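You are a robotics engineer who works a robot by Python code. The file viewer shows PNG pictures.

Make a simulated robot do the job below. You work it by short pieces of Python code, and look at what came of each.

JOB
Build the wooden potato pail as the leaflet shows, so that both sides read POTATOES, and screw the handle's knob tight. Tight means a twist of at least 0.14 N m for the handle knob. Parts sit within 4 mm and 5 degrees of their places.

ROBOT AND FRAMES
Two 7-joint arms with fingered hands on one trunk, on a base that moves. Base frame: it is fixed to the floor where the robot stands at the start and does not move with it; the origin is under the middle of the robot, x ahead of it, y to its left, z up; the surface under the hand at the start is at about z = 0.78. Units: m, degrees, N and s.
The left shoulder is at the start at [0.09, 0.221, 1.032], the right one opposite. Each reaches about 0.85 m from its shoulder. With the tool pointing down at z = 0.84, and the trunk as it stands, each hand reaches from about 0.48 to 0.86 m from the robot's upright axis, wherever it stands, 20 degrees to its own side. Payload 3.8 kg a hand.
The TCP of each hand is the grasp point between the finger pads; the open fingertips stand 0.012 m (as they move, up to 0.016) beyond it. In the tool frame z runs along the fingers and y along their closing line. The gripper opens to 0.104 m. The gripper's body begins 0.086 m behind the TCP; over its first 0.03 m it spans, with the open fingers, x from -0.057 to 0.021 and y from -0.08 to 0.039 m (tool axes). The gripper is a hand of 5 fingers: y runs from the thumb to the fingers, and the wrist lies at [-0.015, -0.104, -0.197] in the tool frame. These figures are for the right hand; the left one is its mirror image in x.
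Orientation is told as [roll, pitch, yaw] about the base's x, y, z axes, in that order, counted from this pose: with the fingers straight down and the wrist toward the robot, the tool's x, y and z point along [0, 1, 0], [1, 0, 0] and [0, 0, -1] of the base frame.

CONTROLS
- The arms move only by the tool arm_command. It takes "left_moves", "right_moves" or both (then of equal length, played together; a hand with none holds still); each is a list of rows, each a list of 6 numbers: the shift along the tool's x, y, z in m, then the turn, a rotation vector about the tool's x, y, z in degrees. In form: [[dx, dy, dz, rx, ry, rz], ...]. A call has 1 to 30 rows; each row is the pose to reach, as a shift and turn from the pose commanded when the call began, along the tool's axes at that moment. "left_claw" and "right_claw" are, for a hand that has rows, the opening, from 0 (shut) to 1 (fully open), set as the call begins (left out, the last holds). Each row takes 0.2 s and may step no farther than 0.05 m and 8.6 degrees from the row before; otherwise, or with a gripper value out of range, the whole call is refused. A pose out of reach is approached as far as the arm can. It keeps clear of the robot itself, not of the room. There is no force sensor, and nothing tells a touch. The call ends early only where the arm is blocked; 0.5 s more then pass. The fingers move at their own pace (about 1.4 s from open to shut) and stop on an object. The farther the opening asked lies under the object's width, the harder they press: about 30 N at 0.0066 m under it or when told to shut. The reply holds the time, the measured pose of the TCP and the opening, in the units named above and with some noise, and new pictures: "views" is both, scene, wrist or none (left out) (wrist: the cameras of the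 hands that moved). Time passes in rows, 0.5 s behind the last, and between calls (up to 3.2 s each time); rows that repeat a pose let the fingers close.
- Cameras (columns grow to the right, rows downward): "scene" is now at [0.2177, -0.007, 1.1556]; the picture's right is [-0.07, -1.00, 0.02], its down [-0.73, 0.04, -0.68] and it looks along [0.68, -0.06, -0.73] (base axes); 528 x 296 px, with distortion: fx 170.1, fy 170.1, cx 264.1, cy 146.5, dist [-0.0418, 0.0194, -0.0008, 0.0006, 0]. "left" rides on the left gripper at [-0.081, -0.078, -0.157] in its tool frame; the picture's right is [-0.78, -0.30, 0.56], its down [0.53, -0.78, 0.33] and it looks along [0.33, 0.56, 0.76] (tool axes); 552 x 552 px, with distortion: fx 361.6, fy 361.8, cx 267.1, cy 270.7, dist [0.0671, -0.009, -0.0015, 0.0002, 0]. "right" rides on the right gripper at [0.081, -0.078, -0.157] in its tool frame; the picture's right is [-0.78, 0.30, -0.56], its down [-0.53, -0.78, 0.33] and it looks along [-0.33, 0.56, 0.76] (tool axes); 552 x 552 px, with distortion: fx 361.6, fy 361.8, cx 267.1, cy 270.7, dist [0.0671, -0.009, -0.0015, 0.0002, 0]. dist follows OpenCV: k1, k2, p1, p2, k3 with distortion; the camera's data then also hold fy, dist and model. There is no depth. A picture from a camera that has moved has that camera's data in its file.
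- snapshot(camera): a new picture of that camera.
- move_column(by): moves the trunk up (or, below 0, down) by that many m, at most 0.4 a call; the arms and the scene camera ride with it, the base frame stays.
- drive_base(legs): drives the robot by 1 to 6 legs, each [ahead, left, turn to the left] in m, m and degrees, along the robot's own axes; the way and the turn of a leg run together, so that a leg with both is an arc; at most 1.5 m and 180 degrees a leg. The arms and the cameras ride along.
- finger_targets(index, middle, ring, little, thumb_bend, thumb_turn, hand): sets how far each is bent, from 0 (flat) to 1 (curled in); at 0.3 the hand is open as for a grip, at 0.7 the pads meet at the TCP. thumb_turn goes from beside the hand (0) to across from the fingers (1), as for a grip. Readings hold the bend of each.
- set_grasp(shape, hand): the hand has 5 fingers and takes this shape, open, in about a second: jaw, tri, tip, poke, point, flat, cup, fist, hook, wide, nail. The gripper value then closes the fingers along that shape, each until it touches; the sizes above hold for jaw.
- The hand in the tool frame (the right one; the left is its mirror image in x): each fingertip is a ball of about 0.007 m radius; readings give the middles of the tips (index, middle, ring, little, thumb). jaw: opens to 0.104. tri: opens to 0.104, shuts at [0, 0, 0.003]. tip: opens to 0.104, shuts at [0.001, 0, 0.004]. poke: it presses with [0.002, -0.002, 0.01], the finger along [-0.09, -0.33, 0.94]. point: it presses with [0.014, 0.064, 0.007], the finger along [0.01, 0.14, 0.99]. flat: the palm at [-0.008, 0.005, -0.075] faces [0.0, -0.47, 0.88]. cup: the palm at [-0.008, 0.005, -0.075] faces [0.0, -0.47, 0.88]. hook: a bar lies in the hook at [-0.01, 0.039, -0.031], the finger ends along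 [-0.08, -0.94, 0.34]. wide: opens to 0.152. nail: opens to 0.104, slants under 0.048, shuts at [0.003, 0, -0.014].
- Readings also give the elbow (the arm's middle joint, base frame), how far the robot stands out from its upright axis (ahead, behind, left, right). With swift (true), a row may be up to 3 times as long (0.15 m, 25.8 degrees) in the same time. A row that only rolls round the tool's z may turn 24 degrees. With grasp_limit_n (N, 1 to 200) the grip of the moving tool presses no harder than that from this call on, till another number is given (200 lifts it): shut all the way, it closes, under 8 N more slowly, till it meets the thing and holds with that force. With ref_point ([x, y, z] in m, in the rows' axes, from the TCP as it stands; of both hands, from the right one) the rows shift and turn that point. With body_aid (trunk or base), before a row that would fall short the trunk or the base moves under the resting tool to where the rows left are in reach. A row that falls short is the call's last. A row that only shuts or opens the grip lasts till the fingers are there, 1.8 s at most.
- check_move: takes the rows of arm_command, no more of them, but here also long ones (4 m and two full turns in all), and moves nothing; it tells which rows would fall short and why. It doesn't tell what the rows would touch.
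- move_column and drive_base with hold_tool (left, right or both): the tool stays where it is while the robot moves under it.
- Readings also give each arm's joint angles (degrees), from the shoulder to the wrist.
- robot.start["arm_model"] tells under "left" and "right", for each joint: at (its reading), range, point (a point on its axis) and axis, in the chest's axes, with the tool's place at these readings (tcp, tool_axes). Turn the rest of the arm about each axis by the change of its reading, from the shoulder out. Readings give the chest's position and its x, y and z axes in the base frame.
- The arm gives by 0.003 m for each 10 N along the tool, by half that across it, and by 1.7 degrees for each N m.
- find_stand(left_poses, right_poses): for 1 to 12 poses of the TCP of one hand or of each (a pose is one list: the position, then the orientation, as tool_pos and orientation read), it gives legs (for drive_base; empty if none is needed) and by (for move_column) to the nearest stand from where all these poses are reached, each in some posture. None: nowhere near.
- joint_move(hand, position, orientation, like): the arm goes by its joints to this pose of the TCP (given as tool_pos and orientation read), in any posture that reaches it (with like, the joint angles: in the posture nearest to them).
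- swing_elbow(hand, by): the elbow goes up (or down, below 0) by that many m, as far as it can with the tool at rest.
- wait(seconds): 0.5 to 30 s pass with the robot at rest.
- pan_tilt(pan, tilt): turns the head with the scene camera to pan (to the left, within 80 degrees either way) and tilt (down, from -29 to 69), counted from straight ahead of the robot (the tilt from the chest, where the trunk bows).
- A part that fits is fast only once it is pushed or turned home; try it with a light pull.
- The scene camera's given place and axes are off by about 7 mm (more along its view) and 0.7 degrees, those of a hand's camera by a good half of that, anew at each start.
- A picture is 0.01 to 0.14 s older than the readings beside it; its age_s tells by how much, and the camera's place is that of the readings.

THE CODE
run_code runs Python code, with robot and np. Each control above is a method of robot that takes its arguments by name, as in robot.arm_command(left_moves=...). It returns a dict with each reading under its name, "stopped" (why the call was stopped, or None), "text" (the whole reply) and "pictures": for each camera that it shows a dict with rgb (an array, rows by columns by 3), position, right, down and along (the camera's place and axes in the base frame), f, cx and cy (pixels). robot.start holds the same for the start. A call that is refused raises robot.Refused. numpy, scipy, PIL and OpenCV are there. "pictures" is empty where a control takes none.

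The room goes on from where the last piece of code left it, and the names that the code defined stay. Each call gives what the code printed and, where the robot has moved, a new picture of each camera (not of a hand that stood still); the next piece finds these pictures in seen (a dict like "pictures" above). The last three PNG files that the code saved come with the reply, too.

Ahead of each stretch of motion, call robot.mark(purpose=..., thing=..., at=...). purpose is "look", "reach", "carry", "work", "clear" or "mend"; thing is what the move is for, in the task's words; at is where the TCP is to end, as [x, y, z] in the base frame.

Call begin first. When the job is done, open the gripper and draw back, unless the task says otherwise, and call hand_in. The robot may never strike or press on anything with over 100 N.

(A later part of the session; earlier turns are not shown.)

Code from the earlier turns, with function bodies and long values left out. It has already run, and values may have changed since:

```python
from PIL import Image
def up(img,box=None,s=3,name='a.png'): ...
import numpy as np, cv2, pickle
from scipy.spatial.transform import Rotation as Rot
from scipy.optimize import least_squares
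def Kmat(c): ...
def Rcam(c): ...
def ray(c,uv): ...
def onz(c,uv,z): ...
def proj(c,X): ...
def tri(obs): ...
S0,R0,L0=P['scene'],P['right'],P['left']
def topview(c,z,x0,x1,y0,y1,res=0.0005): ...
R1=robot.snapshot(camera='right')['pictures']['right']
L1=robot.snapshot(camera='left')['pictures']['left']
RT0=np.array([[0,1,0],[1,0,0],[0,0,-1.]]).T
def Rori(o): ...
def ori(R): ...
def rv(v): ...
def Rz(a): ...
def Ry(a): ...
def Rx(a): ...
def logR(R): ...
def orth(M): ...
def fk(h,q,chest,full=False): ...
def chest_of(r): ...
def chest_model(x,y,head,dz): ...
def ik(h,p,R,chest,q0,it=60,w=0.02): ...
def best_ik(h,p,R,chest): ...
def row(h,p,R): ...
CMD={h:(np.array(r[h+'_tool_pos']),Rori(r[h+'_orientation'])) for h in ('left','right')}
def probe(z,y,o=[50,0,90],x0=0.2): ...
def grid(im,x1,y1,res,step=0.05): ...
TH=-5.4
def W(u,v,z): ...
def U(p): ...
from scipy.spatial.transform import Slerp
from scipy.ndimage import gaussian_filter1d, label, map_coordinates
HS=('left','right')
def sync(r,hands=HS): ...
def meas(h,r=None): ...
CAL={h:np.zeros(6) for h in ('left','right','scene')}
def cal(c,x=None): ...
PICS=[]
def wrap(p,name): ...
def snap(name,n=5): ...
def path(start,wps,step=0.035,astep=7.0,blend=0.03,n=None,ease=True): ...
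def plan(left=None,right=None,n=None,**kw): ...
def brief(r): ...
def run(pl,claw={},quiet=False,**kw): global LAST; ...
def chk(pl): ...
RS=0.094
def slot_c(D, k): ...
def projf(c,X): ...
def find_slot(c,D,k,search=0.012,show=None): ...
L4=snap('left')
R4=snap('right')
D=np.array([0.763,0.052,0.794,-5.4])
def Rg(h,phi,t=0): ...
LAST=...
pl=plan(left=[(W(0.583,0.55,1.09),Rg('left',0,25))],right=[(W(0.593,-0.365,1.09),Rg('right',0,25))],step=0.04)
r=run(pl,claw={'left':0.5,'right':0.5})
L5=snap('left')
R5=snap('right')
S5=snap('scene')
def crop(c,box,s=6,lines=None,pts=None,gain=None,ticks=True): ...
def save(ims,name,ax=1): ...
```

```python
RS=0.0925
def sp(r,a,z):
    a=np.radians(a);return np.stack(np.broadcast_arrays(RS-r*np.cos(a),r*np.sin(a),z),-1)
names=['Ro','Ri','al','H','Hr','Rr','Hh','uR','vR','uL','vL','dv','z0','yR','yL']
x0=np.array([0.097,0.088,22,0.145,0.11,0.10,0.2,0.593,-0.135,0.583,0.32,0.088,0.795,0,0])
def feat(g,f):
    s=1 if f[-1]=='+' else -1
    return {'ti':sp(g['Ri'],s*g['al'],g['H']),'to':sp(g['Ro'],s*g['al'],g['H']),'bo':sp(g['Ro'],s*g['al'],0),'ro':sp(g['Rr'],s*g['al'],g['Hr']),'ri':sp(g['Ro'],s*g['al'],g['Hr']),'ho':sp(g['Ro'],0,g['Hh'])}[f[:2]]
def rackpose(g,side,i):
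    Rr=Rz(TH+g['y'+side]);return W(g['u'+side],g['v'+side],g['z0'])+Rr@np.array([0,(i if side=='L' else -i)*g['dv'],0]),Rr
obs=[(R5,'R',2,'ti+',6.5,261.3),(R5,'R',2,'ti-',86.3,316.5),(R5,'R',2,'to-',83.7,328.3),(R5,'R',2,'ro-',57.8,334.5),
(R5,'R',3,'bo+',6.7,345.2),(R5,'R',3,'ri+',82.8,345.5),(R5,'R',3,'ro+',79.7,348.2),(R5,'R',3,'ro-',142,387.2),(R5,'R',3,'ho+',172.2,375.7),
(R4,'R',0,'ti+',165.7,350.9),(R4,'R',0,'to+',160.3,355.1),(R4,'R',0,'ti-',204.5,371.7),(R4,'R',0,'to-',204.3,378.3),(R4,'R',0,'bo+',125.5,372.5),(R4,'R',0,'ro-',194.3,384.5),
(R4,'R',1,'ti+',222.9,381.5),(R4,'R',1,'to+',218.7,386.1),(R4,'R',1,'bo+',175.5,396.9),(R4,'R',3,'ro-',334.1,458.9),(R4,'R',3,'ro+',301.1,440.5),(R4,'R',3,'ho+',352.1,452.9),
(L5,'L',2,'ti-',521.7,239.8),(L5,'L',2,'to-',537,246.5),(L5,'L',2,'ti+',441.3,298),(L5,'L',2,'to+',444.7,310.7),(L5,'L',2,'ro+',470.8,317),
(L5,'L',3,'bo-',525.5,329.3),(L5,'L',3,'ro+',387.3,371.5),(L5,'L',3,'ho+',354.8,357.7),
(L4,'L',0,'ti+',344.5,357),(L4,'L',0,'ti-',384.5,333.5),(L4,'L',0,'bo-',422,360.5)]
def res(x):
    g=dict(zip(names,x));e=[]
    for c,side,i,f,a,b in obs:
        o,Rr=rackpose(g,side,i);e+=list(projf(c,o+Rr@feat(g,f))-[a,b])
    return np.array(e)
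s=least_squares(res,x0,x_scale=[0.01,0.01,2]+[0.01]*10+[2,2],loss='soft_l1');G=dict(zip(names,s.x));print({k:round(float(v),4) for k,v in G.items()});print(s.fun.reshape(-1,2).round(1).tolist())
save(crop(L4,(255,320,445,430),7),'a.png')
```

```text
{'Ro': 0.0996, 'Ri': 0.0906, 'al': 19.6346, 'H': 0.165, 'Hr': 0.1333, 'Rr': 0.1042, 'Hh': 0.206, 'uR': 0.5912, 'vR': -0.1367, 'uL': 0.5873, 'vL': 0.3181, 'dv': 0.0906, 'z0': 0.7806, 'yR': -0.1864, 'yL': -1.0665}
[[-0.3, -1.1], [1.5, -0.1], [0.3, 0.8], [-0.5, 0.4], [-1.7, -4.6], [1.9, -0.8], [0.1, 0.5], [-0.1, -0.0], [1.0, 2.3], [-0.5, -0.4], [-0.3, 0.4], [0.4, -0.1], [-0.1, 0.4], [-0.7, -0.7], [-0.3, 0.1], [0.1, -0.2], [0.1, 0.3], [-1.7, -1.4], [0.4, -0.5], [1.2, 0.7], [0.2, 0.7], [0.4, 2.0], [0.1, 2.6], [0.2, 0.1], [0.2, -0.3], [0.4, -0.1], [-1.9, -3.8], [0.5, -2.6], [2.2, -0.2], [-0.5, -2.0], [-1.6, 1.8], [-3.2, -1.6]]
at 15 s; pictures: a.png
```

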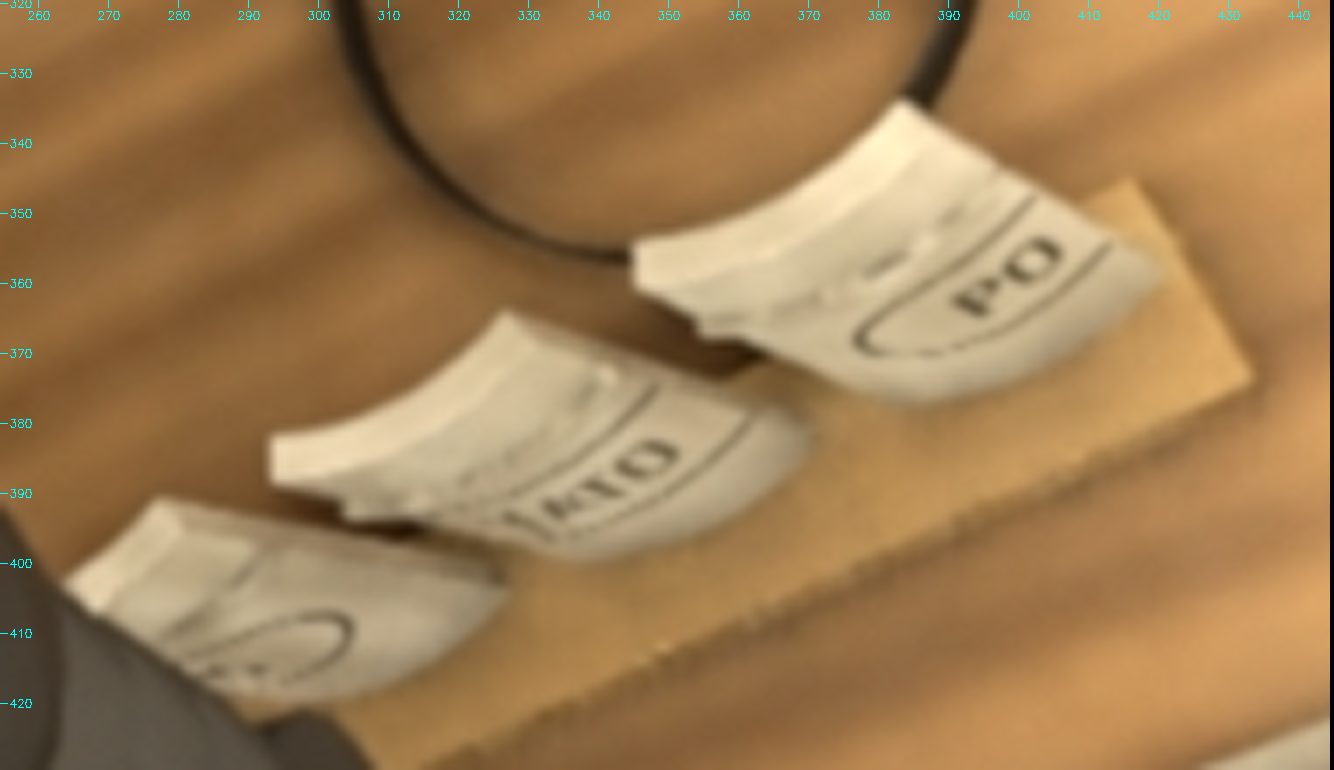

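```python
names=['Ro','T','al','H','Hr','Wr','Hh','uR','vR','uL','vL','dv','z0','yR','yL','k']
x0=np.array([0.097,0.009,22,0.145,0.11,0.004,0.2,0.593,-0.135,0.583,0.32,0.088,0.795,0,0,0.03])
def Ro(g,z): return g['Ro']-g['k']*z
def feat(g,f):
    s=1 if f[-1]=='+' else -1;H,Hr,Hh=g['H'],g['Hr'],g['Hh'];a=s*g['al']
    return {'ti':sp(Ro(g,H)-g['T'],a,H),'to':sp(Ro(g,H),a,H),'bo':sp(Ro(g,0),a,0),'ro':sp(Ro(g,Hr)+g['Wr'],a,Hr),'ri':sp(Ro(g,Hr),a,Hr),'ho':sp(Ro(g,Hh),0,Hh)}[f[:2]]
obs=obs[:-3]+[(L4,'L',0,'ti+',344.5,354),(L4,'L',0,'to+',344.7,361),(L4,'L',0,'ti-',383.2,333.4),(L4,'L',0,'bo-',421,358.3),(L4,'L',1,'ti+',292.6,382),(L4,'L',1,'to+',293,388.7),(L4,'L',1,'ti-',326.7,363.8),(L4,'L',1,'bo-',371.5,381.5),(L4,'L',2,'ti-',277.5,390.3),(L4,'L',2,'bo-',327.3,404)]
def res2(x):
    g=dict(zip(names,x));return np.r_[res(x),(g['Ro']-g['T']/2-RS-0.0005)/0.0005]
s=least_squares(res2,x0,x_scale=[0.01,0.01,2]+[0.01]*10+[2,2,0.02],loss='soft_l1');G=dict(zip(names,s.x));print({k:round(float(v),4) for k,v in G.items()});print(s.fun[:-1].reshape(-1,2).round(1).tolist())
G['He']=0.235
def wire(g,ear=False):
    al=g['al'];A=np.linspace(-al,al,15);H=g['He'] if ear else g['H'];T=g['T'];L=[]
    ztop=H-(0.018*(np.abs(A)/al)**3 if ear else 0*A)
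    for dr in (0,T):
        L+=[sp(Ro(g,ztop)-dr,A,ztop),sp(Ro(g,0)-dr,A,0)]
        for a in (-al,al): z=np.linspace(0,ztop[0],8);L.append(sp(Ro(g,z)-dr,a,z))
    for a in (-al,al):
        for z in (0,ztop[0]):L.append(sp(Ro(g,z)-np.array([0,T]),a,z))
    L.append(sp(Ro(g,g['Hr'])+g['Wr'],A,g['Hr']))
    if ear:
        b=np.linspace(0,2*np.pi,20);L.append(sp(Ro(g,g['Hh']),np.degrees(0.007*np.cos(b)/0.09),g['Hh']+0.007*np.sin(b)))
    return L
def place(L,o,R): return [l@R.T+o for l in L]
def rackwire(side): return sum([place(wire(G,i==3),*rackpose(G,side,i)) for i in range(4)],[])
save(crop(R5,(0,250,230,420),5,rackwire('R')),'a.png');save(crop(L5,(300,230,552,400),5,rackwire('L')),'b.png');save(crop(S5,(130,85,480,190),4,rackwire('R')+rackwire('L')),'c.png')
```

```text
{'Ro': 0.0974, 'T': 0.0088, 'al': 21.6949, 'H': 0.1516, 'Hr': 0.12, 'Wr': 0.0034, 'Hh': 0.1927, 'uR': 0.583, 'vR': -0.1366, 'uL': 0.5805, 'vL': 0.3178, 'dv': 0.0908, 'z0': 0.793, 'yR': -0.2937, 'yL': -0.5657, 'k': 0.04}
[[-0.3, -0.9], [1.3, 0.0], [0.6, 0.7], [0.1, 0.5], [-1.6, -0.4], [0.4, -0.1], [-0.2, 0.1], [0.2, 0.1], [1.4, 0.8], [-0.6, -0.7], [-0.4, -0.2], [0.2, -0.3], [-0.1, -0.0], [-1.6, 0.4], [-0.1, -0.2], [-0.1, -0.3], [-0.1, -0.2], [-1.5, 0.3], [0.4, -0.4], [0.9, 0.5], [0.1, -0.2], [0.6, 1.6], [0.3, 1.4], [0.9, 0.3], [0.5, -0.4], [0.3, 0.0], [-1.7, 0.2], [1.0, -1.7], [2.4, -1.1], [-0.5, 0.0], [-0.2, -0.6], [-0.6, 0.5], [-1.4, 0.5], [-0.2, -0.7], [-0.6, -1.1], [-0.3, -0.5], [-1.0, 0.5], [-0.8, -0.6], [-0.9, -0.8]]
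at 15 s; pictures: a.png, b.png, c.png
```

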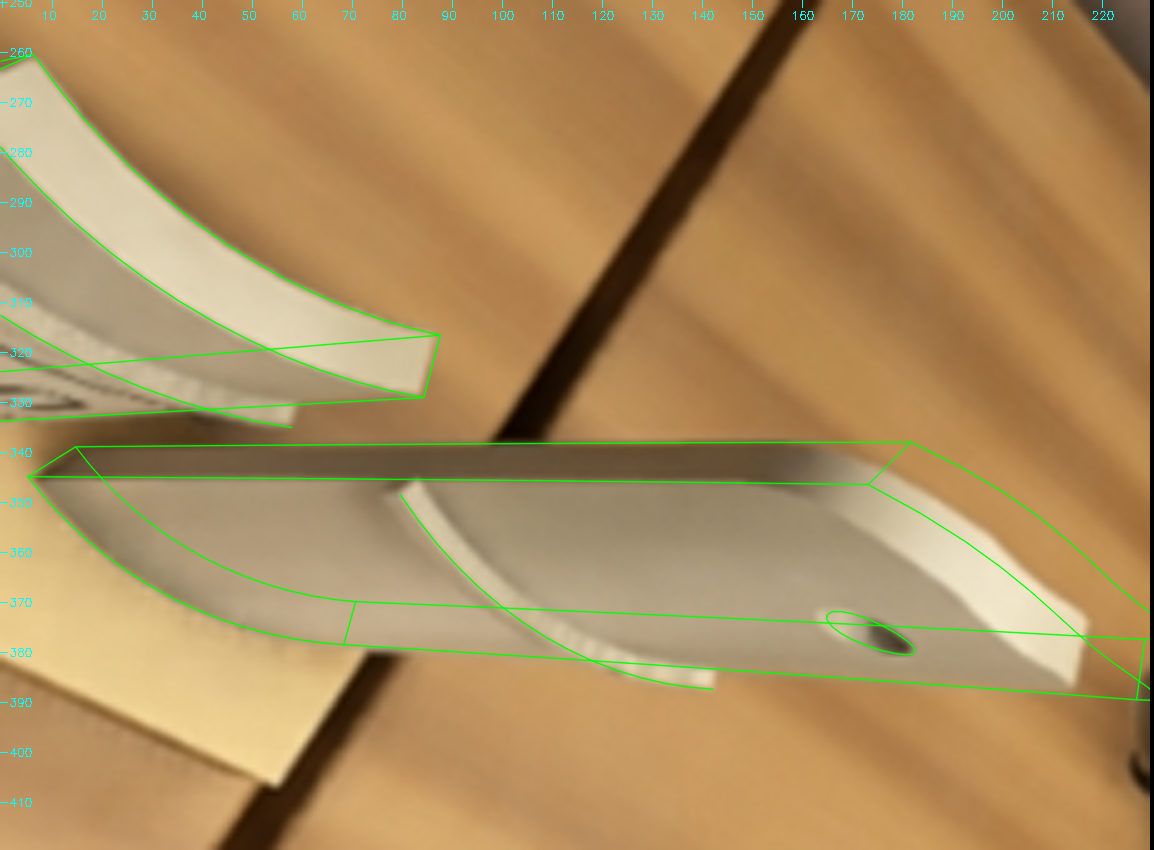

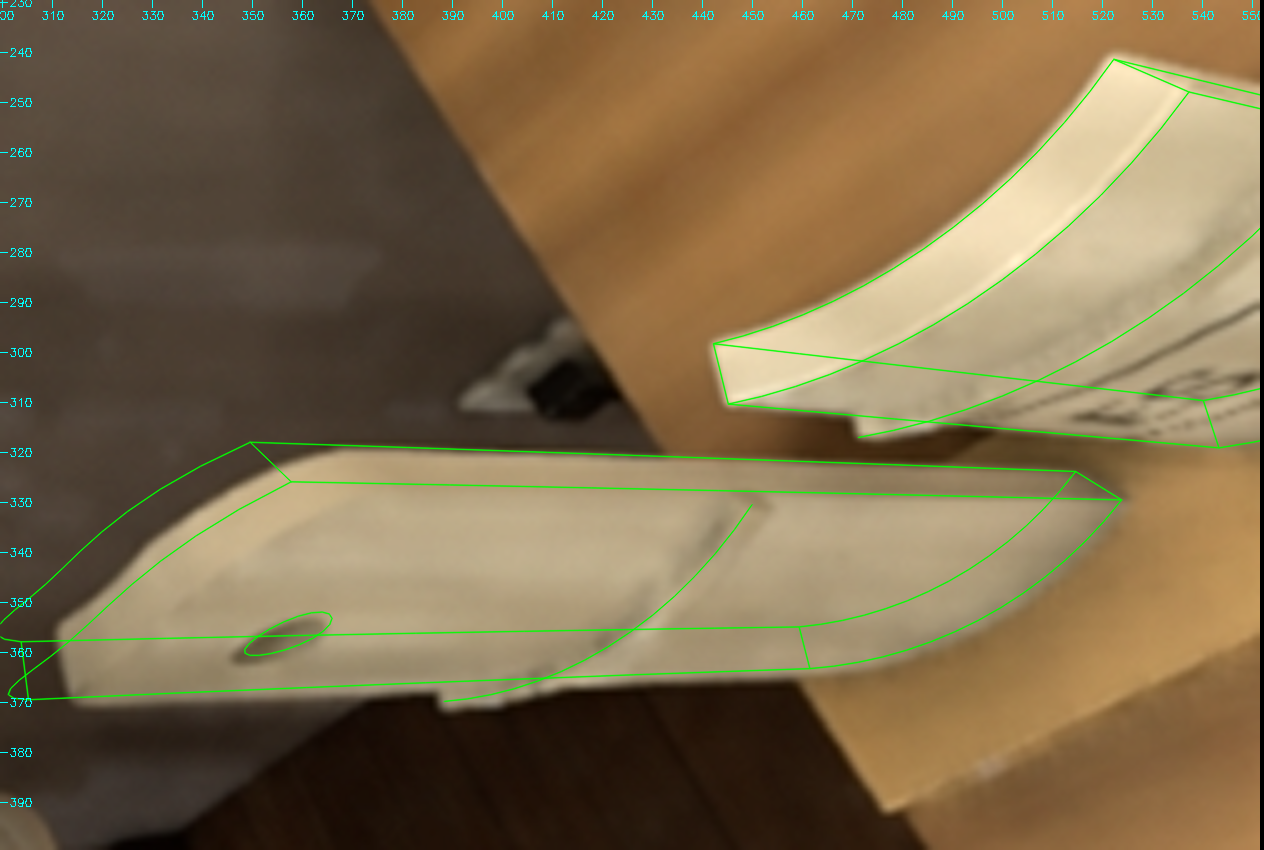

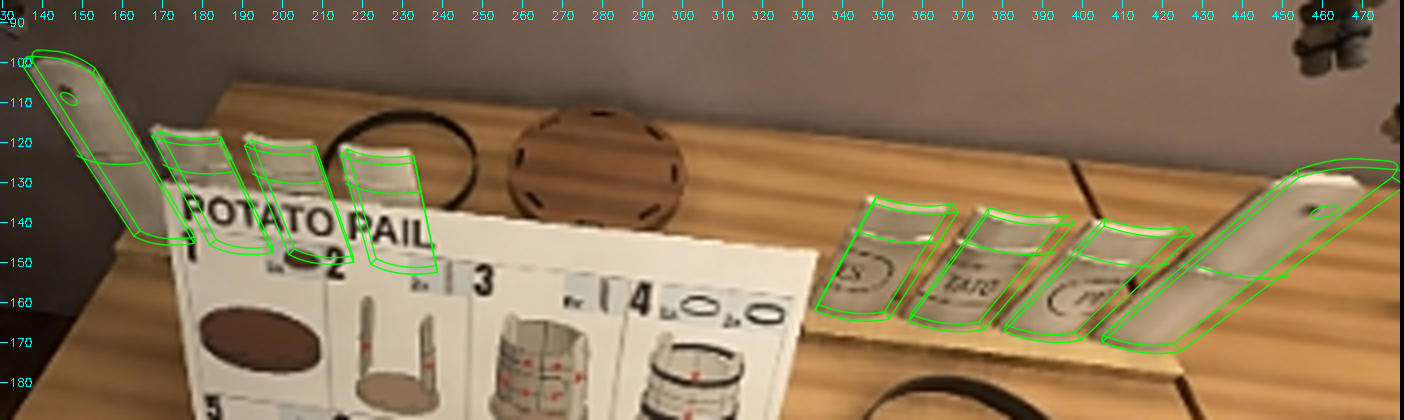

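```python
G['He']=0.224
MOUNT={}
def toolpose(c):
    h=c['name'];Rc=Rcam(c['raw']);Rm,pm=MOUNT[h];R=Rc@Rm.T;return np.array(c['raw']['position'])-R@pm,R
for h,cs in (('right',(R0,R1,R4,R5)),('left',(L0,L1,L4,L5))):
    for c,rd in zip(cs,(robot.start,None,cs[2]['read'],cs[3]['read'])):
        if rd is None: continue
        p,R=meas(h,rd);print(h,R.T@(c['position']-p),(R.T@Rcam(c)).T.ravel())
    c=cs[0];R=RT0;sg=1 if h=='right' else -1
    MOUNT[h]=(orth(np.mean([meas(h,rd)[1].T@Rcam(c) for c,rd in ((cs[0],robot.start),(cs[2],cs[2]['read']),(cs[3],cs[3]['read']))],0)),np.array([0.081*sg,-0.078,-0.157]))
def ball(c,X,r):
    d=X-np.array(c['position']);d/=np.linalg.norm(d);a=np.cross(d,[0,0.3,1]);a/=np.linalg.norm(a);b=np.cross(d,a);t=np.linspace(0,2*np.pi,24)
    return X+r*(np.cos(t)[:,None]*a+np.sin(t)[:,None]*b)
def tips(c,r=0.007):
    p,R=toolpose(c);return [ball(c,p+R@np.array(f),r) for f in c['read'][c['name']+'_fingertips']]
save([crop(R5,(215,240,325,430),6,tips(R5)),crop(L5,(210,240,325,430),6,tips(L5))],'a.png')
```

```text
right [ 0.0811 -0.0786 -0.1559] [-0.7769  0.2956 -0.5559 -0.5339 -0.7774  0.3326 -0.3338  0.5552  0.7618]
right [ 0.0808 -0.0775 -0.1567] [-0.7755  0.2966 -0.5574 -0.5353 -0.777   0.3313 -0.3348  0.5553  0.7613]
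right [ 0.0817 -0.077  -0.1564] [-0.7769  0.2938 -0.5568 -0.5323 -0.7788  0.3318 -0.3361  0.5542  0.7615]
left [-0.0831 -0.0781 -0.1574] [-0.7761 -0.2964  0.5567  0.5349 -0.7769  0.332   0.3341  0.5554  0.7615]
left [-0.0827 -0.0779 -0.1575] [-0.7764 -0.2959  0.5564  0.5338 -0.778   0.3313  0.3349  0.5542  0.762 ]
left [-0.0815 -0.0777 -0.1553] [-0.7763 -0.2938  0.5577  0.5334 -0.7777  0.3328  0.3359  0.5558  0.7604]
at 15 s; pictures: a.png
```

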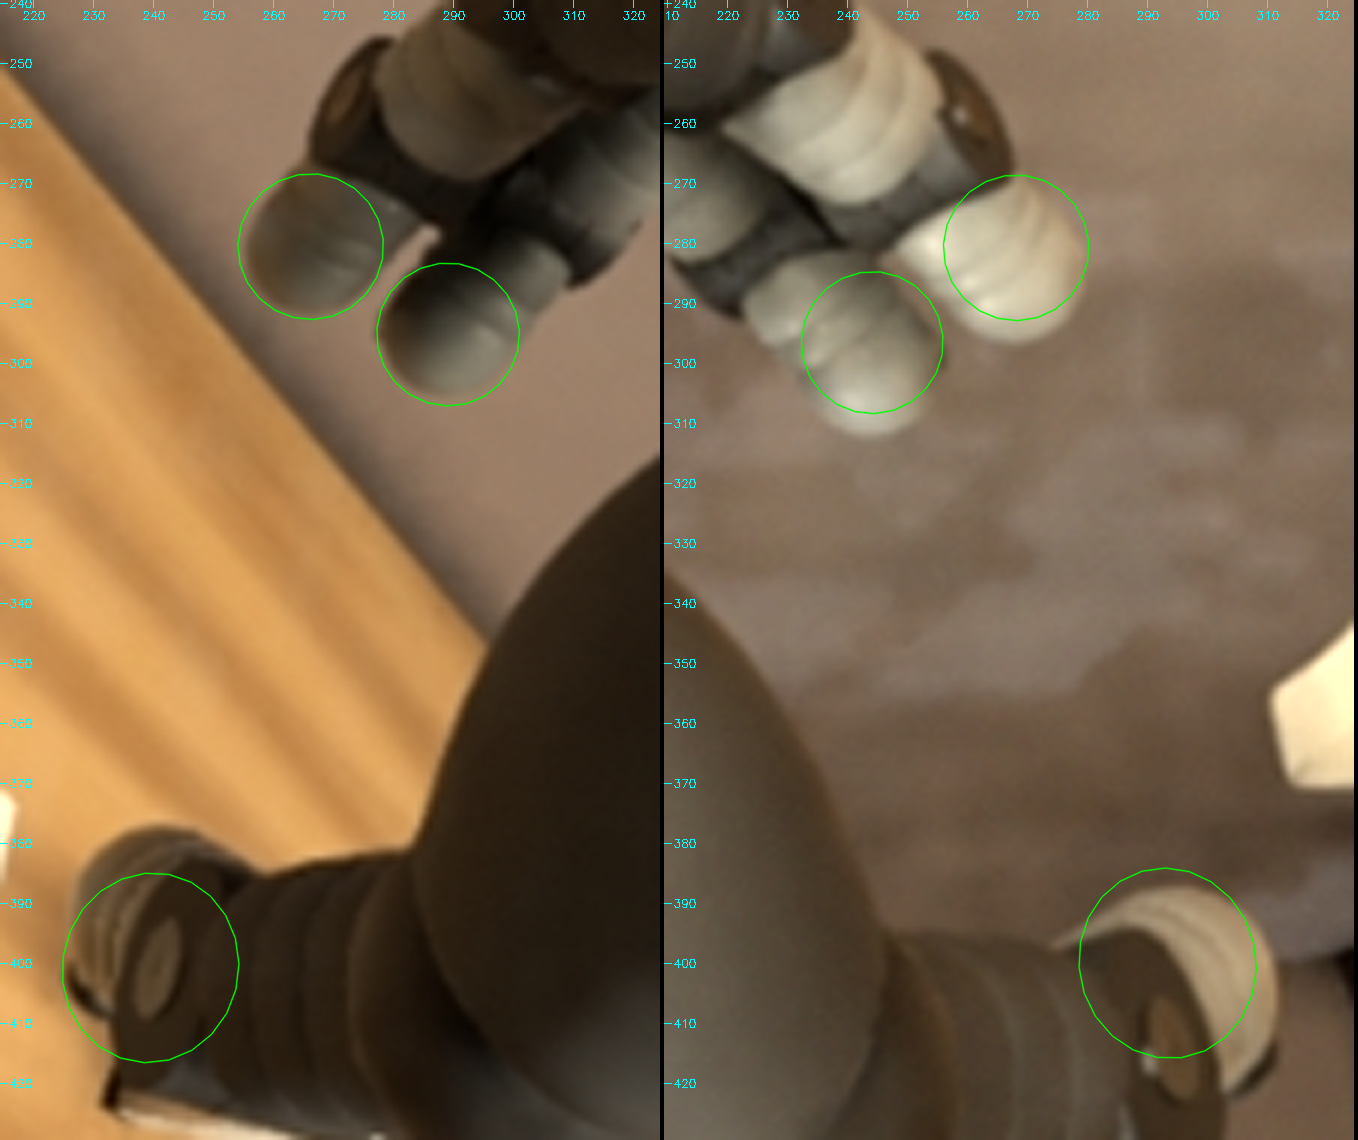

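```python
for h,c in (('left',L5),('right',R5)):
    p,R=toolpose(c);print(h,U(p-CMD[h][0])*1000,np.degrees(logR(R@CMD[h][1].T)));CMD[h]=(p,R)
def grip_in_stave(h,z,t):
    # TCP pose in the stave's frame
    p=np.array([RS-(Ro(G,z)-G['T']/2),0,z]);R=Ry(2.3)@RT0@Ry(-t if h=='right' else t)
    return p,R
def comp(A,B): return A[0]+A[1]@B[0],A[1]@B[1]
def inv(A): return -A[1].T@A[0],A[1].T
def shift(A,d): return A[0]+np.array(d),A[1]
GR={h:grip_in_stave(h,0.213,25) for h in HS}
tg={'left':comp(rackpose(G,'L',3),GR['left']),'right':comp(rackpose(G,'R',3),GR['right'])}
robot.mark(purpose="reach",thing="the two ear staves",at=list(tg['right'][0]))
pl=plan(left=[tg['left']],right=[tg['right']],step=0.025)
r=run(pl,claw={'left':0.33,'right':0.33})
L6=snap('left');R6=snap('right')
save([crop(R6,(20,230,330,440),3,rackwire('R')+tips(R6)),crop(L6,(220,230,530,440),3,rackwire('L')+tips(L6))],'a.png',0)
```

```text
left [-0.0009  0.3411 -1.4575] [0.1575 0.2925 0.0222]
right [ 1.6313 -0.43   -2.9081] [-0.0043  0.0539  0.1968]
left uvz [0.591  0.589  1.0075] err mm [-0.2 -1.2  1.5] deg [-0.2 -0.1 -0. ] open 0.0333 q [ 67.  80. -67. 101.  50. -63.  20.] elb [0.17 0.61 1.21]
right uvz [ 0.59   -0.4081  1.0059] err mm [ 0.3  1.1 -0.1] deg [-0.2  0.1  0. ] open 0.0322 q [ 57.  80. -56.  98.  50. -62.  16.] elb [ 0.17 -0.4   1.21]
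at 16 s; pictures: scene, right, left, a.png
```

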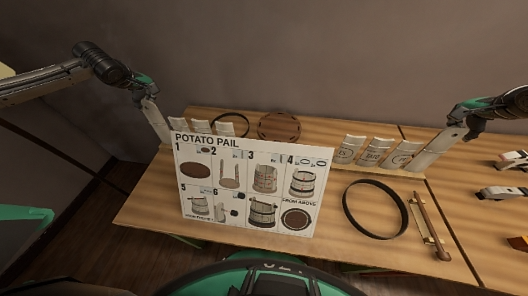

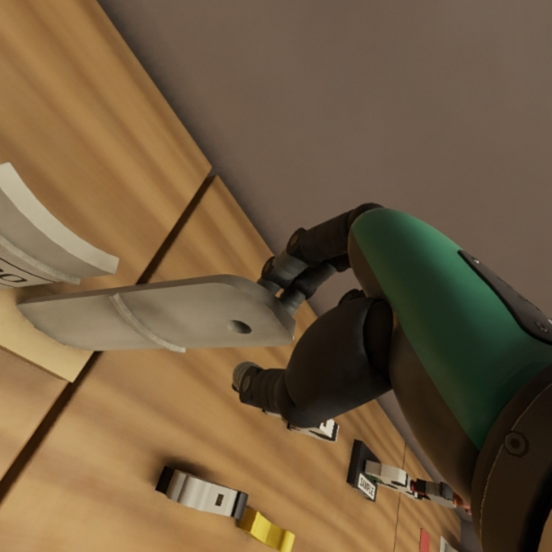

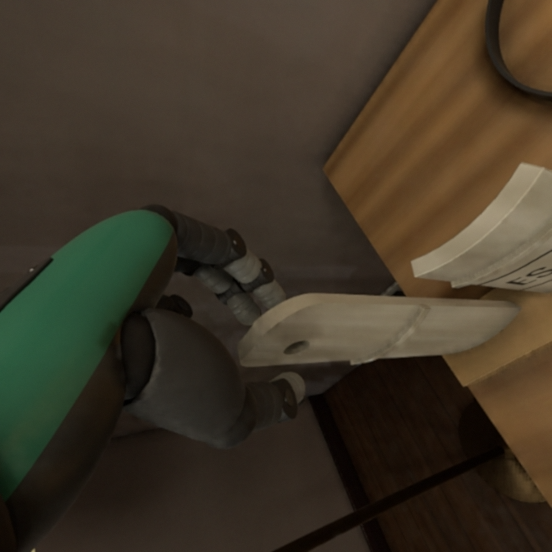

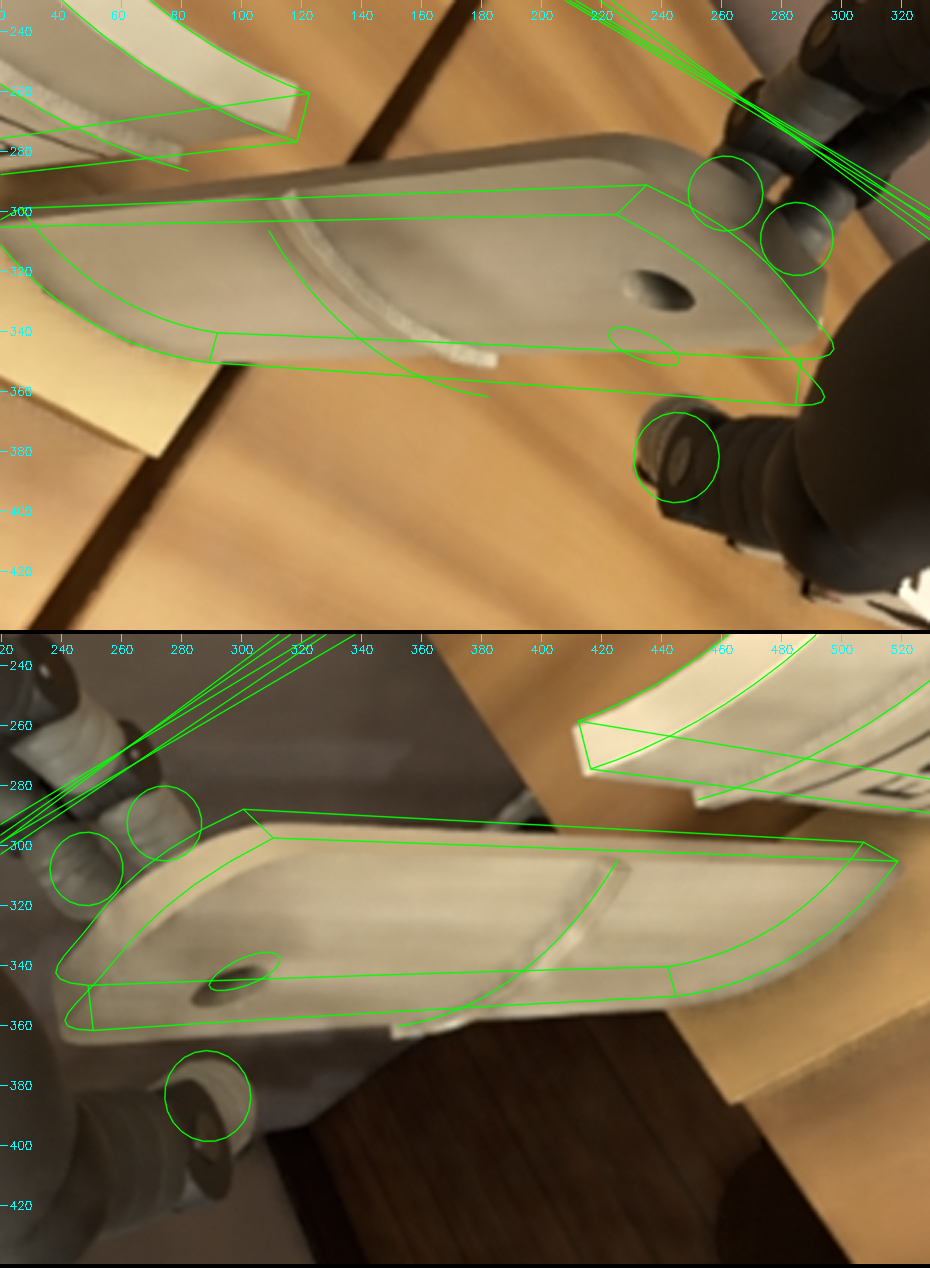

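```python
G.update(tw=0.027,tt=0.0055,tl=0.012,rh=0.006)
def stave_model(g,ear,tenon=True):
    al=g['al'];T=g['T'];A=np.linspace(-al,al,13);H=g['He'] if ear else g['H']
    zt=H-(0.022*(np.abs(A)/al)**3 if ear else 0*A)
    ob,ib,ot,it=sp(Ro(g,0),A,0),sp(Ro(g,0)-T,A,0),sp(Ro(g,zt),A,zt),sp(Ro(g,zt)-T,A,zt)
    tris=[]
    def strip(a,b):
        for i in range(len(a)-1): tris.extend([[a[i],a[i+1],b[i]],[a[i+1],b[i+1],b[i]]])
    strip(ob,ot);strip(ib,it);strip(ob,ib);strip(ot,it)
    for e in (0,-1): strip(np.array([ob[e],ib[e]]),np.array([ot[e],it[e]]))
    E={}
    def seg(a,b,n): return a+(b-a)*np.linspace(0.06,0.94,n)[:,None]
    A2=np.linspace(-al*0.92,al*0.92,18)
    E['ob']=sp(Ro(g,0),A2,0);E['ib']=sp(Ro(g,0)-T,A2,0)
    for e,s in ((0,'-'),(-1,'+')):
        E['o'+s]=seg(ob[e],ot[e],26);E['i'+s]=seg(ib[e],it[e],26);E['b'+s]=seg(ob[e],ib[e],4)
        if not ear:E['t'+s]=seg(ot[e],it[e],4)
    if not ear: E['ot']=sp(Ro(g,H),A2,H);E['it']=sp(Ro(g,H)-T,A2,H)
    else:
        b=np.linspace(0,2*np.pi,15)[:-1]
        for nm,dr in (('ho',0),('hi',T)):E[nm]=sp(Ro(g,g['Hh']+g['rh']*np.sin(b))-dr,np.degrees(g['rh']*np.cos(b)/(0.0897-dr)),g['Hh']+g['rh']*np.sin(b))
    E['ro']=sp(Ro(g,g['Hr'])+g['Wr'],A2,g['Hr']);E['ri']=sp(Ro(g,g['Hr']),A2,g['Hr'])
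    if tenon:
        w,t,l=g['tw']/2,g['tt']/2,g['tl'];c=np.array([[-t,-w,0],[-t,w,0],[t,w,0],[t,-w,0],[-t,-w,0.]]);d=c-[0,0,l];strip(c,d);strip(d[[0,1]],d[[3,2]])
        for i in range(4):E['tb%d'%i]=seg(d[i],d[i+1],8 if i%2==0 else 3);E['tv%d'%i]=seg(c[i],d[i],4)
    return E,np.array(tris)
def occluded(o,X,tris,eps=0.0025):
    d=X-o;L=np.linalg.norm(d,axis=1);d=d/L[:,None]
    e1=tris[:,1]-tris[:,0];e2=tris[:,2]-tris[:,0];s=o-tris[:,0];q=np.cross(s,e1)
    h=np.cross(d[:,None],e2[None]);a=np.einsum('ntk,tk->nt',h,e1);a[np.abs(a)<1e-12]=1e-12
    u=np.einsum('ntk,tk->nt',h,s)/a;v=(d@q.T)/a;t=np.einsum('tk,tk->t',e2,q)[None]/a
    return ((u>=0)&(v>=0)&(u+v<=1)&(t>0)&(t<L[:,None]-eps)).any(1)
def smooth(c):
    if 'sm' not in c: c['sm']=cv2.GaussianBlur(np.log(c['rgb'].astype(np.float32)+25),(0,0),0.7)
    return c['sm']
def find_edges(c,X,Tn,rad,thr=0.025,sig=None):
    uv=projf(c,X);t=projf(c,X+Tn*1e-4)-uv;t/=np.linalg.norm(t,axis=1,keepdims=True)+1e-12;n=t[:,::-1]*[1,-1]
    s=np.arange(-rad-1,rad+1.01,0.25);im=smooth(c);pr=0
    for o in (-1,0,1):
        q=(uv[:,None]+s[None,:,None]*n[:,None]+o*t[:,None]).astype(np.float32)
        pr=pr+cv2.remap(im,q[...,0],q[...,1],cv2.INTER_CUBIC,borderMode=cv2.BORDER_REPLICATE)/3
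    g=np.linalg.norm(pr[:,4:]-pr[:,:-4],axis=2);s=s[2:-2]
    pk=np.zeros_like(g,bool);pk[:,1:-1]=(g[:,1:-1]>=g[:,2:])&(g[:,1:-1]>g[:,:-2])
    sc=np.where(pk&(g>thr),np.minimum(g,0.25)*np.exp(-0.5*(s/(sig or rad*0.7))**2),0);j=sc.argmax(1);i=np.arange(len(j));j=np.clip(j,1,len(s)-2)
    den=g[i,j-1]-2*g[i,j]+g[i,j+1];off=s[j]+0.25*np.clip(0.5*(g[i,j-1]-g[i,j+1])/np.where(den==0,-1,den),-1,1)
    H,Wd=im.shape[:2];ok=(sc.max(1)>0)&(uv[:,0]>3)&(uv[:,0]<Wd-4)&(uv[:,1]>3)&(uv[:,1]<H-4)&((X-c['position'])@c['along']>0.05)
    return uv+off[:,None]*n,n,ok,np.minimum(g[i,j]/0.1,1)
def handmask(c):
    if c['name']=='scene': return np.zeros(c['rgb'].shape[:2],bool)
    if 'mask' not in c:
        m=np.zeros((552,552),np.uint8);ft=np.array(c['read'][c['name']+'_fingertips']);p,R=toolpose(c);c0=cal(c,np.zeros(6));th=projf(c0,p+R@ft[4])
        poly=np.array([(345,215),(375,198),(430,215),(552,320),(552,552),(470,552),(445,490),(395,400),(330,445),(290,435),(280,380),(300,320),(340,290)],float)
        if c['name']=='left':poly[:,0]=534-poly[:,0];poly[poly[:,0]<0,0]=0
        cv2.fillPoly(m,[poly.astype(np.int32)],1);b=(305,410) if c['name']=='right' else (229,410)
        cv2.line(m,tuple(int(a) for a in th),b,1,50)
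        c['mask']=m>0
    return c['mask']
def pmove(pose,x,ctr=np.zeros(3)):
    R=pose[1]@rv(x[3:6]);return pose[0]+pose[1]@(x[:3]+ctr)-R@ctr,R
def collect(c,E,tris,pose,rad,use=None,skip=(),other=None,thr=0.025):
    keys=[k for k in E if (use is None or k in use) and k not in skip]
    X=np.vstack([E[k] for k in keys]);Tn=np.vstack([np.gradient(E[k],axis=0) for k in keys]);Tn/=np.linalg.norm(Tn,axis=1,keepdims=True)
    ids=np.array([(k,i) for k in keys for i in range(len(E[k]))],object)
    vis=~occluded(pose[1].T@(np.array(c['position'])-pose[0]),X,tris) if tris is not None else np.ones(len(X),bool)
    Xw=X@pose[1].T+pose[0]
    if other is not None: vis&=~occluded(np.array(c['position']),Xw,other)
    q,n,ok,w=find_edges(c,Xw,Tn@pose[1].T,rad,thr);m=handmask(c);qi=np.clip(np.round(q).astype(int),0,[m.shape[1]-1,m.shape[0]-1])
    ok&=vis&~m[qi[:,1],qi[:,0]]
    return X[ok],q[ok],n[ok],w[ok],ids[ok]
def fit_pose(cs,model,pose,sig=(0.005,0.005,0.002,0.05,0.05,0.05),ctr=np.zeros(3),rads=(8,5,3,2,2),prior=None,verbose=True,**kw):
    E,tris=model;prior=prior or pose;sig=np.array(sig)
    x=np.r_[prior[1].T@(pose[0]+pose[1]@ctr-prior[0])-ctr,logR(prior[1].T@pose[1])]
    for rad in rads:
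        ob=[collect(c,E,tris,pmove(prior,x,ctr),rad,**kw) for c in cs]
        def f(x):
            o,R=pmove(prior,x,ctr);e=[]
            for c,(X,q,n,w,_) in zip(cs,ob):
                d=((projf(c,X@R.T+o)-q)*n).sum(1);s=max(rad/4,0.6);e.append(w*np.sign(d)*np.sqrt(np.log1p((d/s)**2))*s/0.6*0.5)
            return np.concatenate(e+[x/sig])
        s=least_squares(f,x,x_scale=sig);x=s.x
    o,R=pmove(prior,x,ctr)
    if verbose:
        sd=np.sqrt(np.diag(np.linalg.inv(s.jac.T@s.jac)))
        print(' fit dx mm',(x[:3]*1e3).round(1),'deg',np.degrees(x[3:]).round(2),'sd',(sd[:3]*1e3).round(1),np.degrees(sd[3:]).round(2),[(len(b[0]),round(float(np.median(np.abs(((projf(c,b[0]@R.T+o)-b[1])*b[2]).sum(1)))),2)) for c,b in zip(cs,ob) if len(b[0])])
    return o,R
def vislines(c,model,pose,col=(0,255,0),other=None):
    E,tris=model;L=[]
    for k,X in E.items():
        v=~occluded(pose[1].T@(np.array(c['position'])-pose[0]),X,tris) if tris is not None else np.ones(len(X),bool);Xw=X@pose[1].T+pose[0]
        if other is not None:v&=~occluded(np.array(c['position']),Xw,other)
        v&=(Xw-c['position'])@c['along']>0.6*np.linalg.norm(Xw-c['position'],axis=1)*(1 if c['name']!='scene' else 0.5)
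        L+=[(Xw[i:i+2],col) for i in range(len(X)-1) if v[i] and v[i+1]]
    return L
ME=stave_model(G,True,False)
eR=fit_pose([R6],ME,pmove(rackpose(G,'R',3),np.array([0,0,0,0,0.045,0])),prior=rackpose(G,'R',3));eL=fit_pose([L6],ME,rackpose(G,'L',3))
eR5=fit_pose([R5],ME,rackpose(G,'R',3));eL5=fit_pose([L5],ME,rackpose(G,'L',3))
for h,e,c in (('right',eR,R6),('left',eL,L6)):
    gp=comp(e,GR[h]);print(h,'grip point off (uvz mm)',U(gp[0]-toolpose(c)[0])*1e3)
save([crop(R6,(0,250,330,400),4,vislines(R6,ME,eR)),crop(L6,(220,250,550,400),4,vislines(L6,ME,eL))],'a.png',0)
```

```text
fit dx mm [-0.2  1.3  0.6] deg [-0.29  3.1  -0.24] sd [0.3 0.6 1.3] [0.25 0.18 0.31] [(150, 0.22)]
 fit dx mm [-3.2 -0.6  1.1] deg [-0.81  0.63  1.73] sd [0.3 0.6 1.3] [0.3  0.18 0.34] [(139, 0.4)]
 fit dx mm [-0.2 -0.6 -0. ] deg [-0.32  0.03 -0.24] sd [0.3 0.8 1.7] [0.29 0.14 0.29] [(149, 0.17)]
 fit dx mm [-1.7 -1.2  0.6] deg [-0.56  0.41  1.77] sd [0.4 0.9 1.8] [0.35 0.18 0.35] [(146, 0.39)]
right grip point off (uvz mm) [10.6991  0.6067  1.3119]
left grip point off (uvz mm) [0.1809 3.7798 1.2885]
at 16 s; pictures: a.png
```

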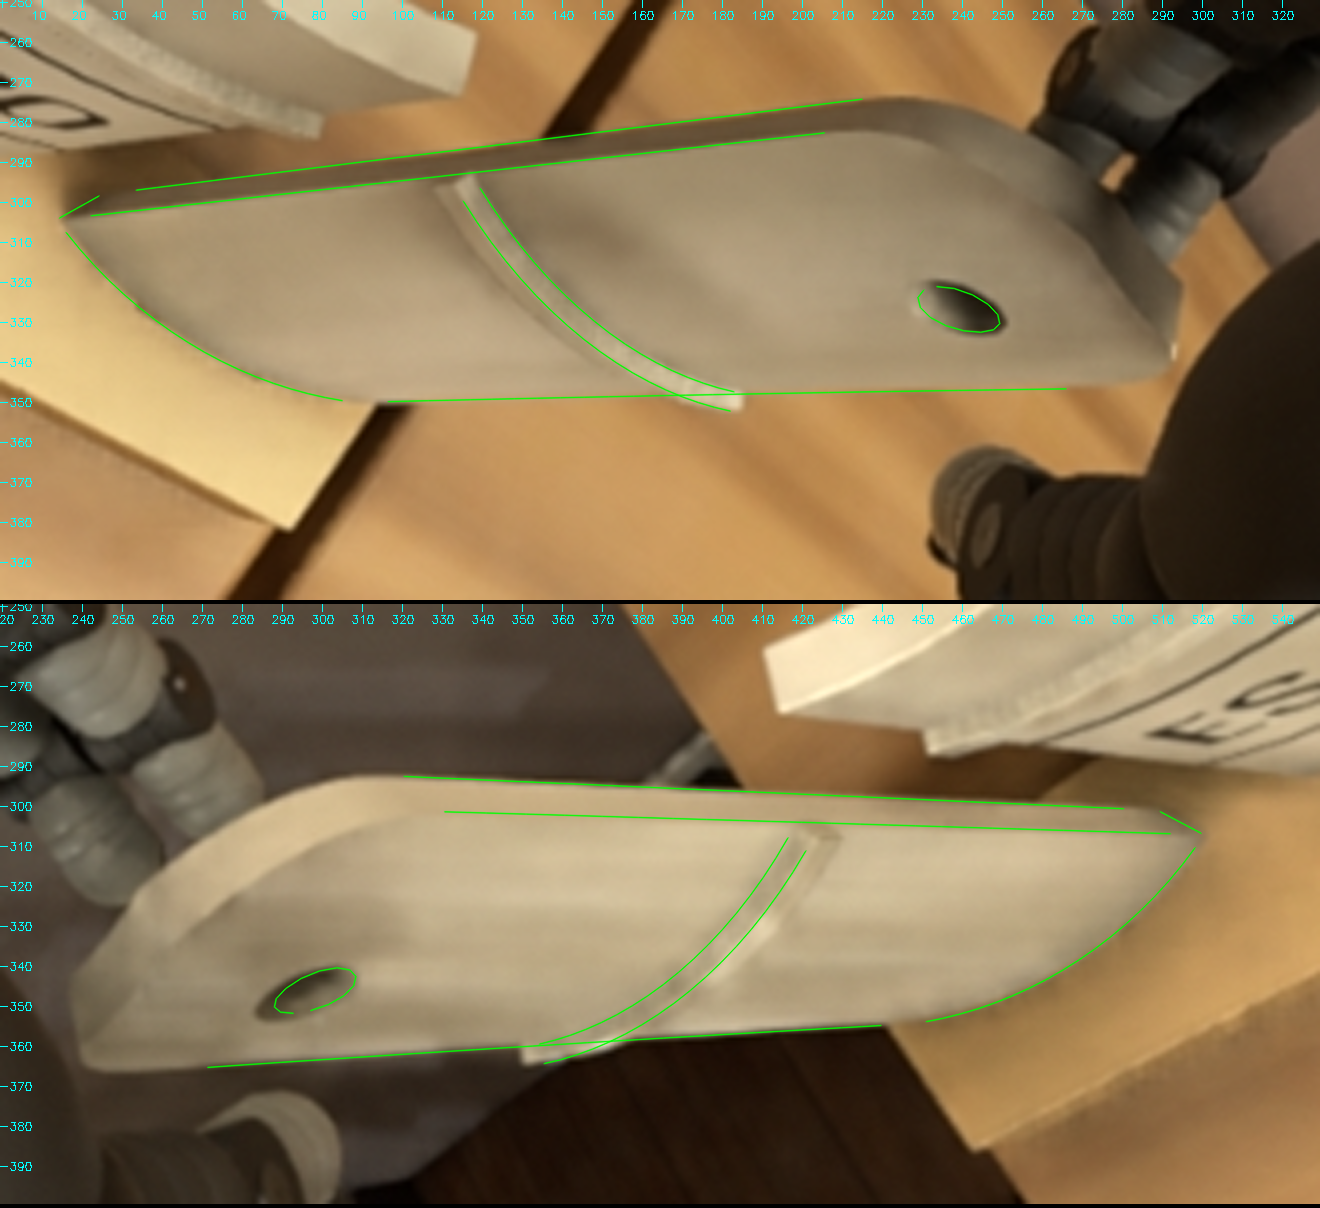

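```python
robot.mark(purpose="reach",thing="the two ear staves",at=list(CMD['right'][0]))
a=shift(CMD['left'],W(0,0.003,0));b=shift(CMD['right'],W(0.001,0,0))
r=run({'left':[a]*5,'right':[b]*5},claw={'left':0,'right':0})
for h in HS: print(r[h+'_bend'],r[h+'_fingertips'])
L7=snap('left');R7=snap('right')
eR=fit_pose([R7],ME,pmove(rackpose(G,'R',3),np.array([0,0,0,0,0.01,0])),prior=rackpose(G,'R',3),rads=(12,8,5,3,2,2));eL=fit_pose([L7],ME,eL,prior=rackpose(G,'L',3))
save([crop(R7,(0,250,330,400),4,vislines(R7,ME,eR)),crop(L7,(220,250,550,400),4,vislines(L7,ME,eL))],'a.png',0)
```

```text
left uvz [0.59   0.5937 1.0074] err mm [-1.3  0.4  1.4] deg [-0.1  0.   0.2] open 0.0026 q [ 67.  80. -67. 100.  50. -63.  20.] elb [0.17 0.61 1.21]
right uvz [ 0.5885 -0.4092  1.0063] err mm [-2.2 -0.   0.3] deg [-0.3  0.2  0. ] open 0.003 q [ 57.  80. -56.  98.  50. -62.  16.] elb [ 0.17 -0.4   1.21]
[0.68, 0.68, 0.99, 1.0, 0.69, 1.0] [[-0.0082, 0.0084, 0.0038], [0.0094, 0.0118, 0.0028], [0.0255, -0.0079, -0.0625], [0.0357, -0.0083, -0.0671], [0.0023, -0.0087, 0.0021]]
[0.7, 0.69, 1.0, 1.0, 0.67, 1.0] [[0.0084, 0.0056, 0.0038], [-0.0102, 0.0087, 0.0044], [-0.0254, -0.0066, -0.0644], [-0.0357, -0.0068, -0.069], [-0.0015, -0.0101, 0.0021]]
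 fit dx mm [-0.1 -0.7 -0.7] deg [ 0.17  1.64 -2.2 ] sd [0.3 0.6 1.4] [0.25 0.17 0.29] [(141, 0.16)]
 fit dx mm [-1.3 -0.2  0.7] deg [-0.43 -0.04  1.83] sd [0.4 0.7 1.8] [0.28 0.18 0.36] [(132, 0.43)]
at 19 s; pictures: scene, right, left, a.png
```

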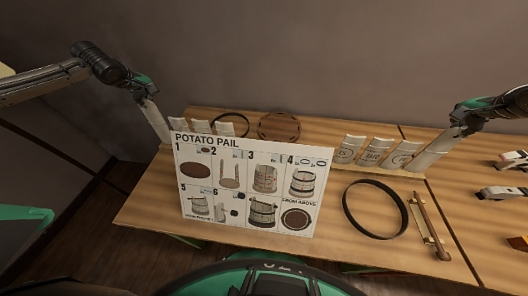

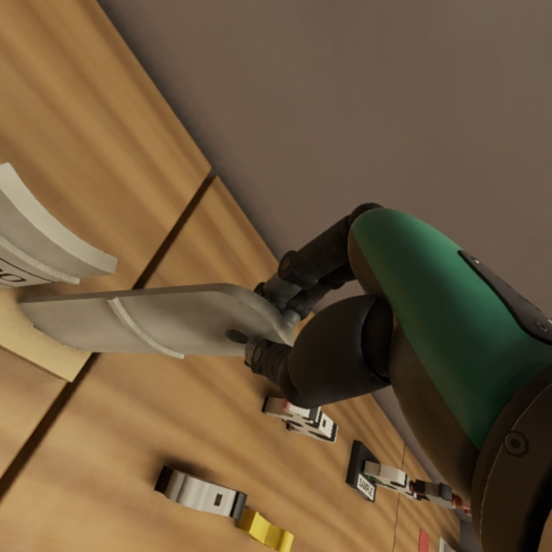

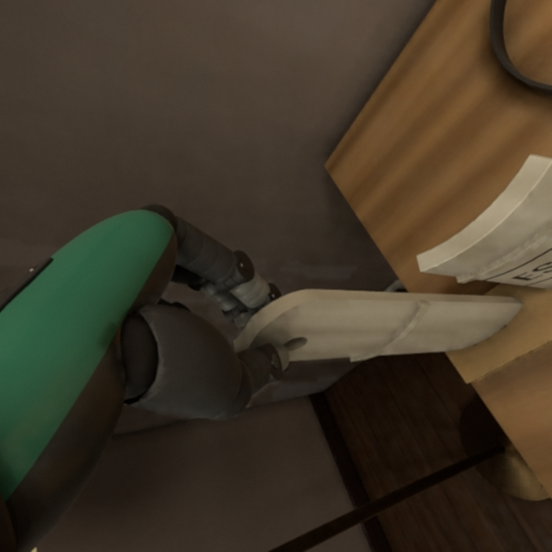

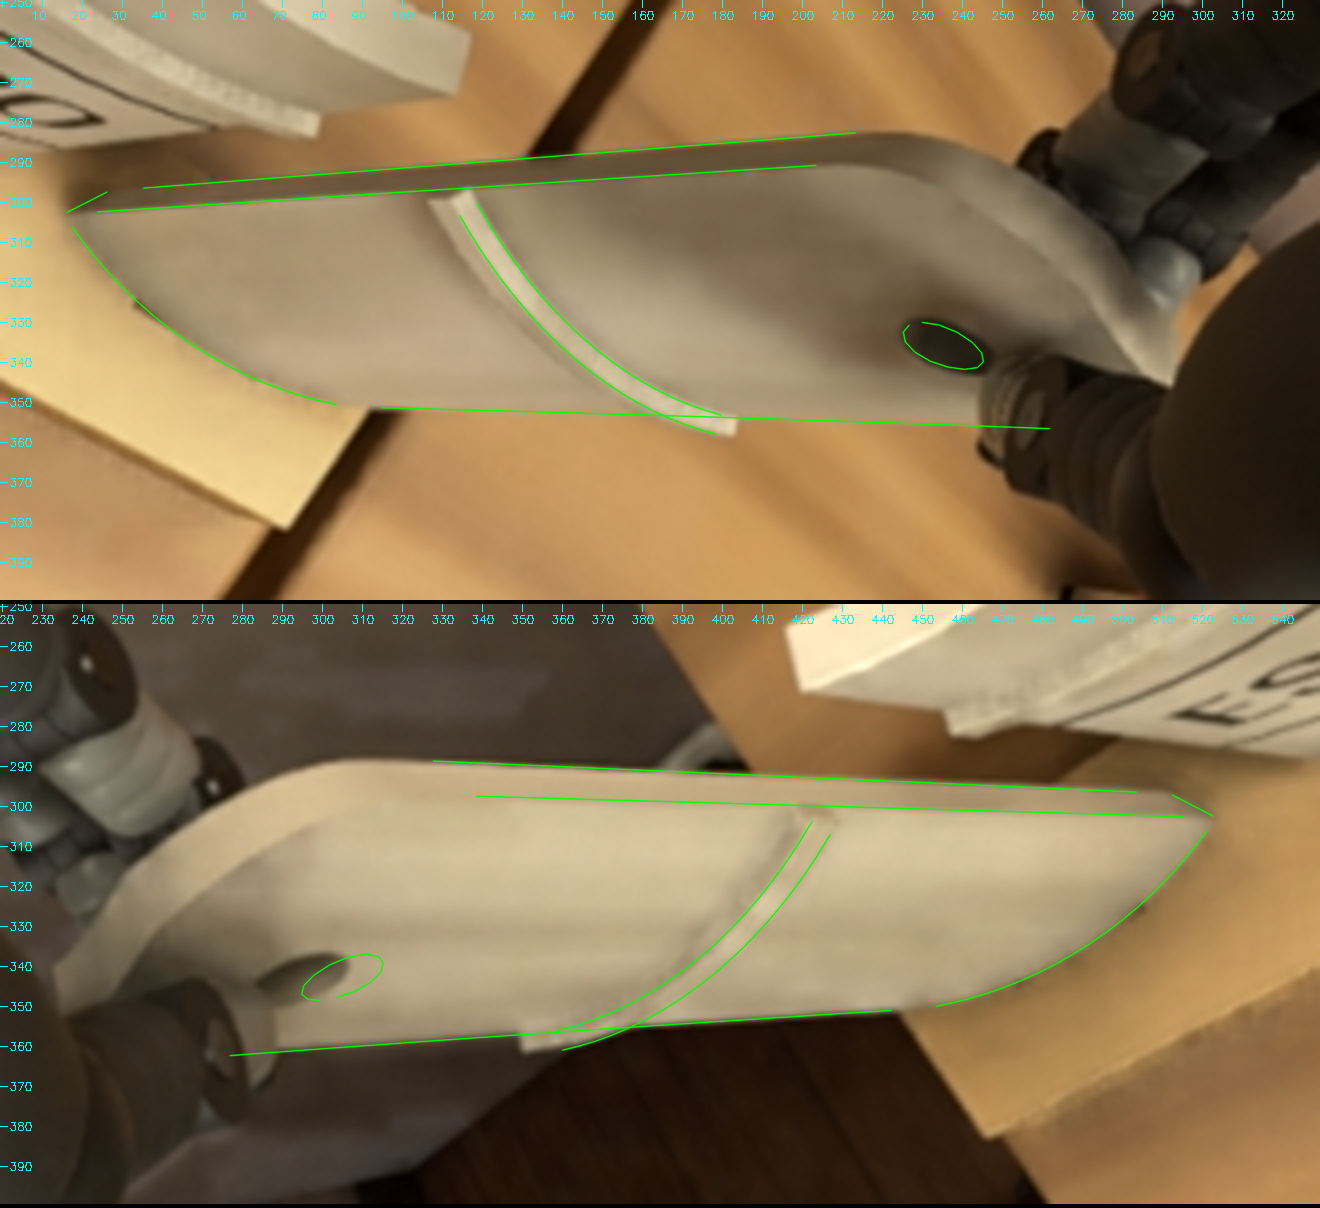

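```python
robot.mark(purpose="carry",thing="the two ear staves",at=list(CMD['right'][0]+[0,0,0.04]))
pl={h:[shift(CMD[h],[0,0,d]) for d in (0.005,0.012,0.021,0.031,0.04)] for h in HS}
r=run(pl)
for h in HS: print(r[h+'_bend'],r[h+'_fingertips'])
L8=snap('left');R8=snap('right')
save([crop(R8,(0,230,330,400),4),crop(L8,(220,230,550,400),4)],'a.png',0)
```

```text
left uvz [0.5894 0.5937 1.0474] err mm [-1.8  0.5  1.4] deg [-0.1  0.   0.2] open 0.0018 q [ 70.  80. -64. 101.  54. -68.  16.] elb [0.17 0.61 1.22]
right uvz [ 0.5899 -0.4077  1.0483] err mm [-0.8  1.5  2.3] deg [-0.2  0.1 -0.1] open 0.0027 q [ 60.  80. -53.  98.  53. -68.  13.] elb [ 0.17 -0.4   1.21]
[0.69, 0.68, 1.0, 1.0, 0.69, 1.0] [[-0.0091, 0.0074, 0.0037], [0.0058, 0.0092, 0.0029], [0.0246, -0.0036, -0.0662], [0.0369, -0.0062, -0.0693], [0.0001, -0.008, 0.003]]
[0.7, 0.7, 1.0, 1.0, 0.67, 1.0] [[0.0087, 0.0052, 0.0039], [-0.0107, 0.0085, 0.0026], [-0.0258, -0.0039, -0.0662], [-0.0373, -0.0049, -0.0708], [0.0015, -0.0113, 0.0024]]
at 20 s; pictures: scene, right, left, a.png
```

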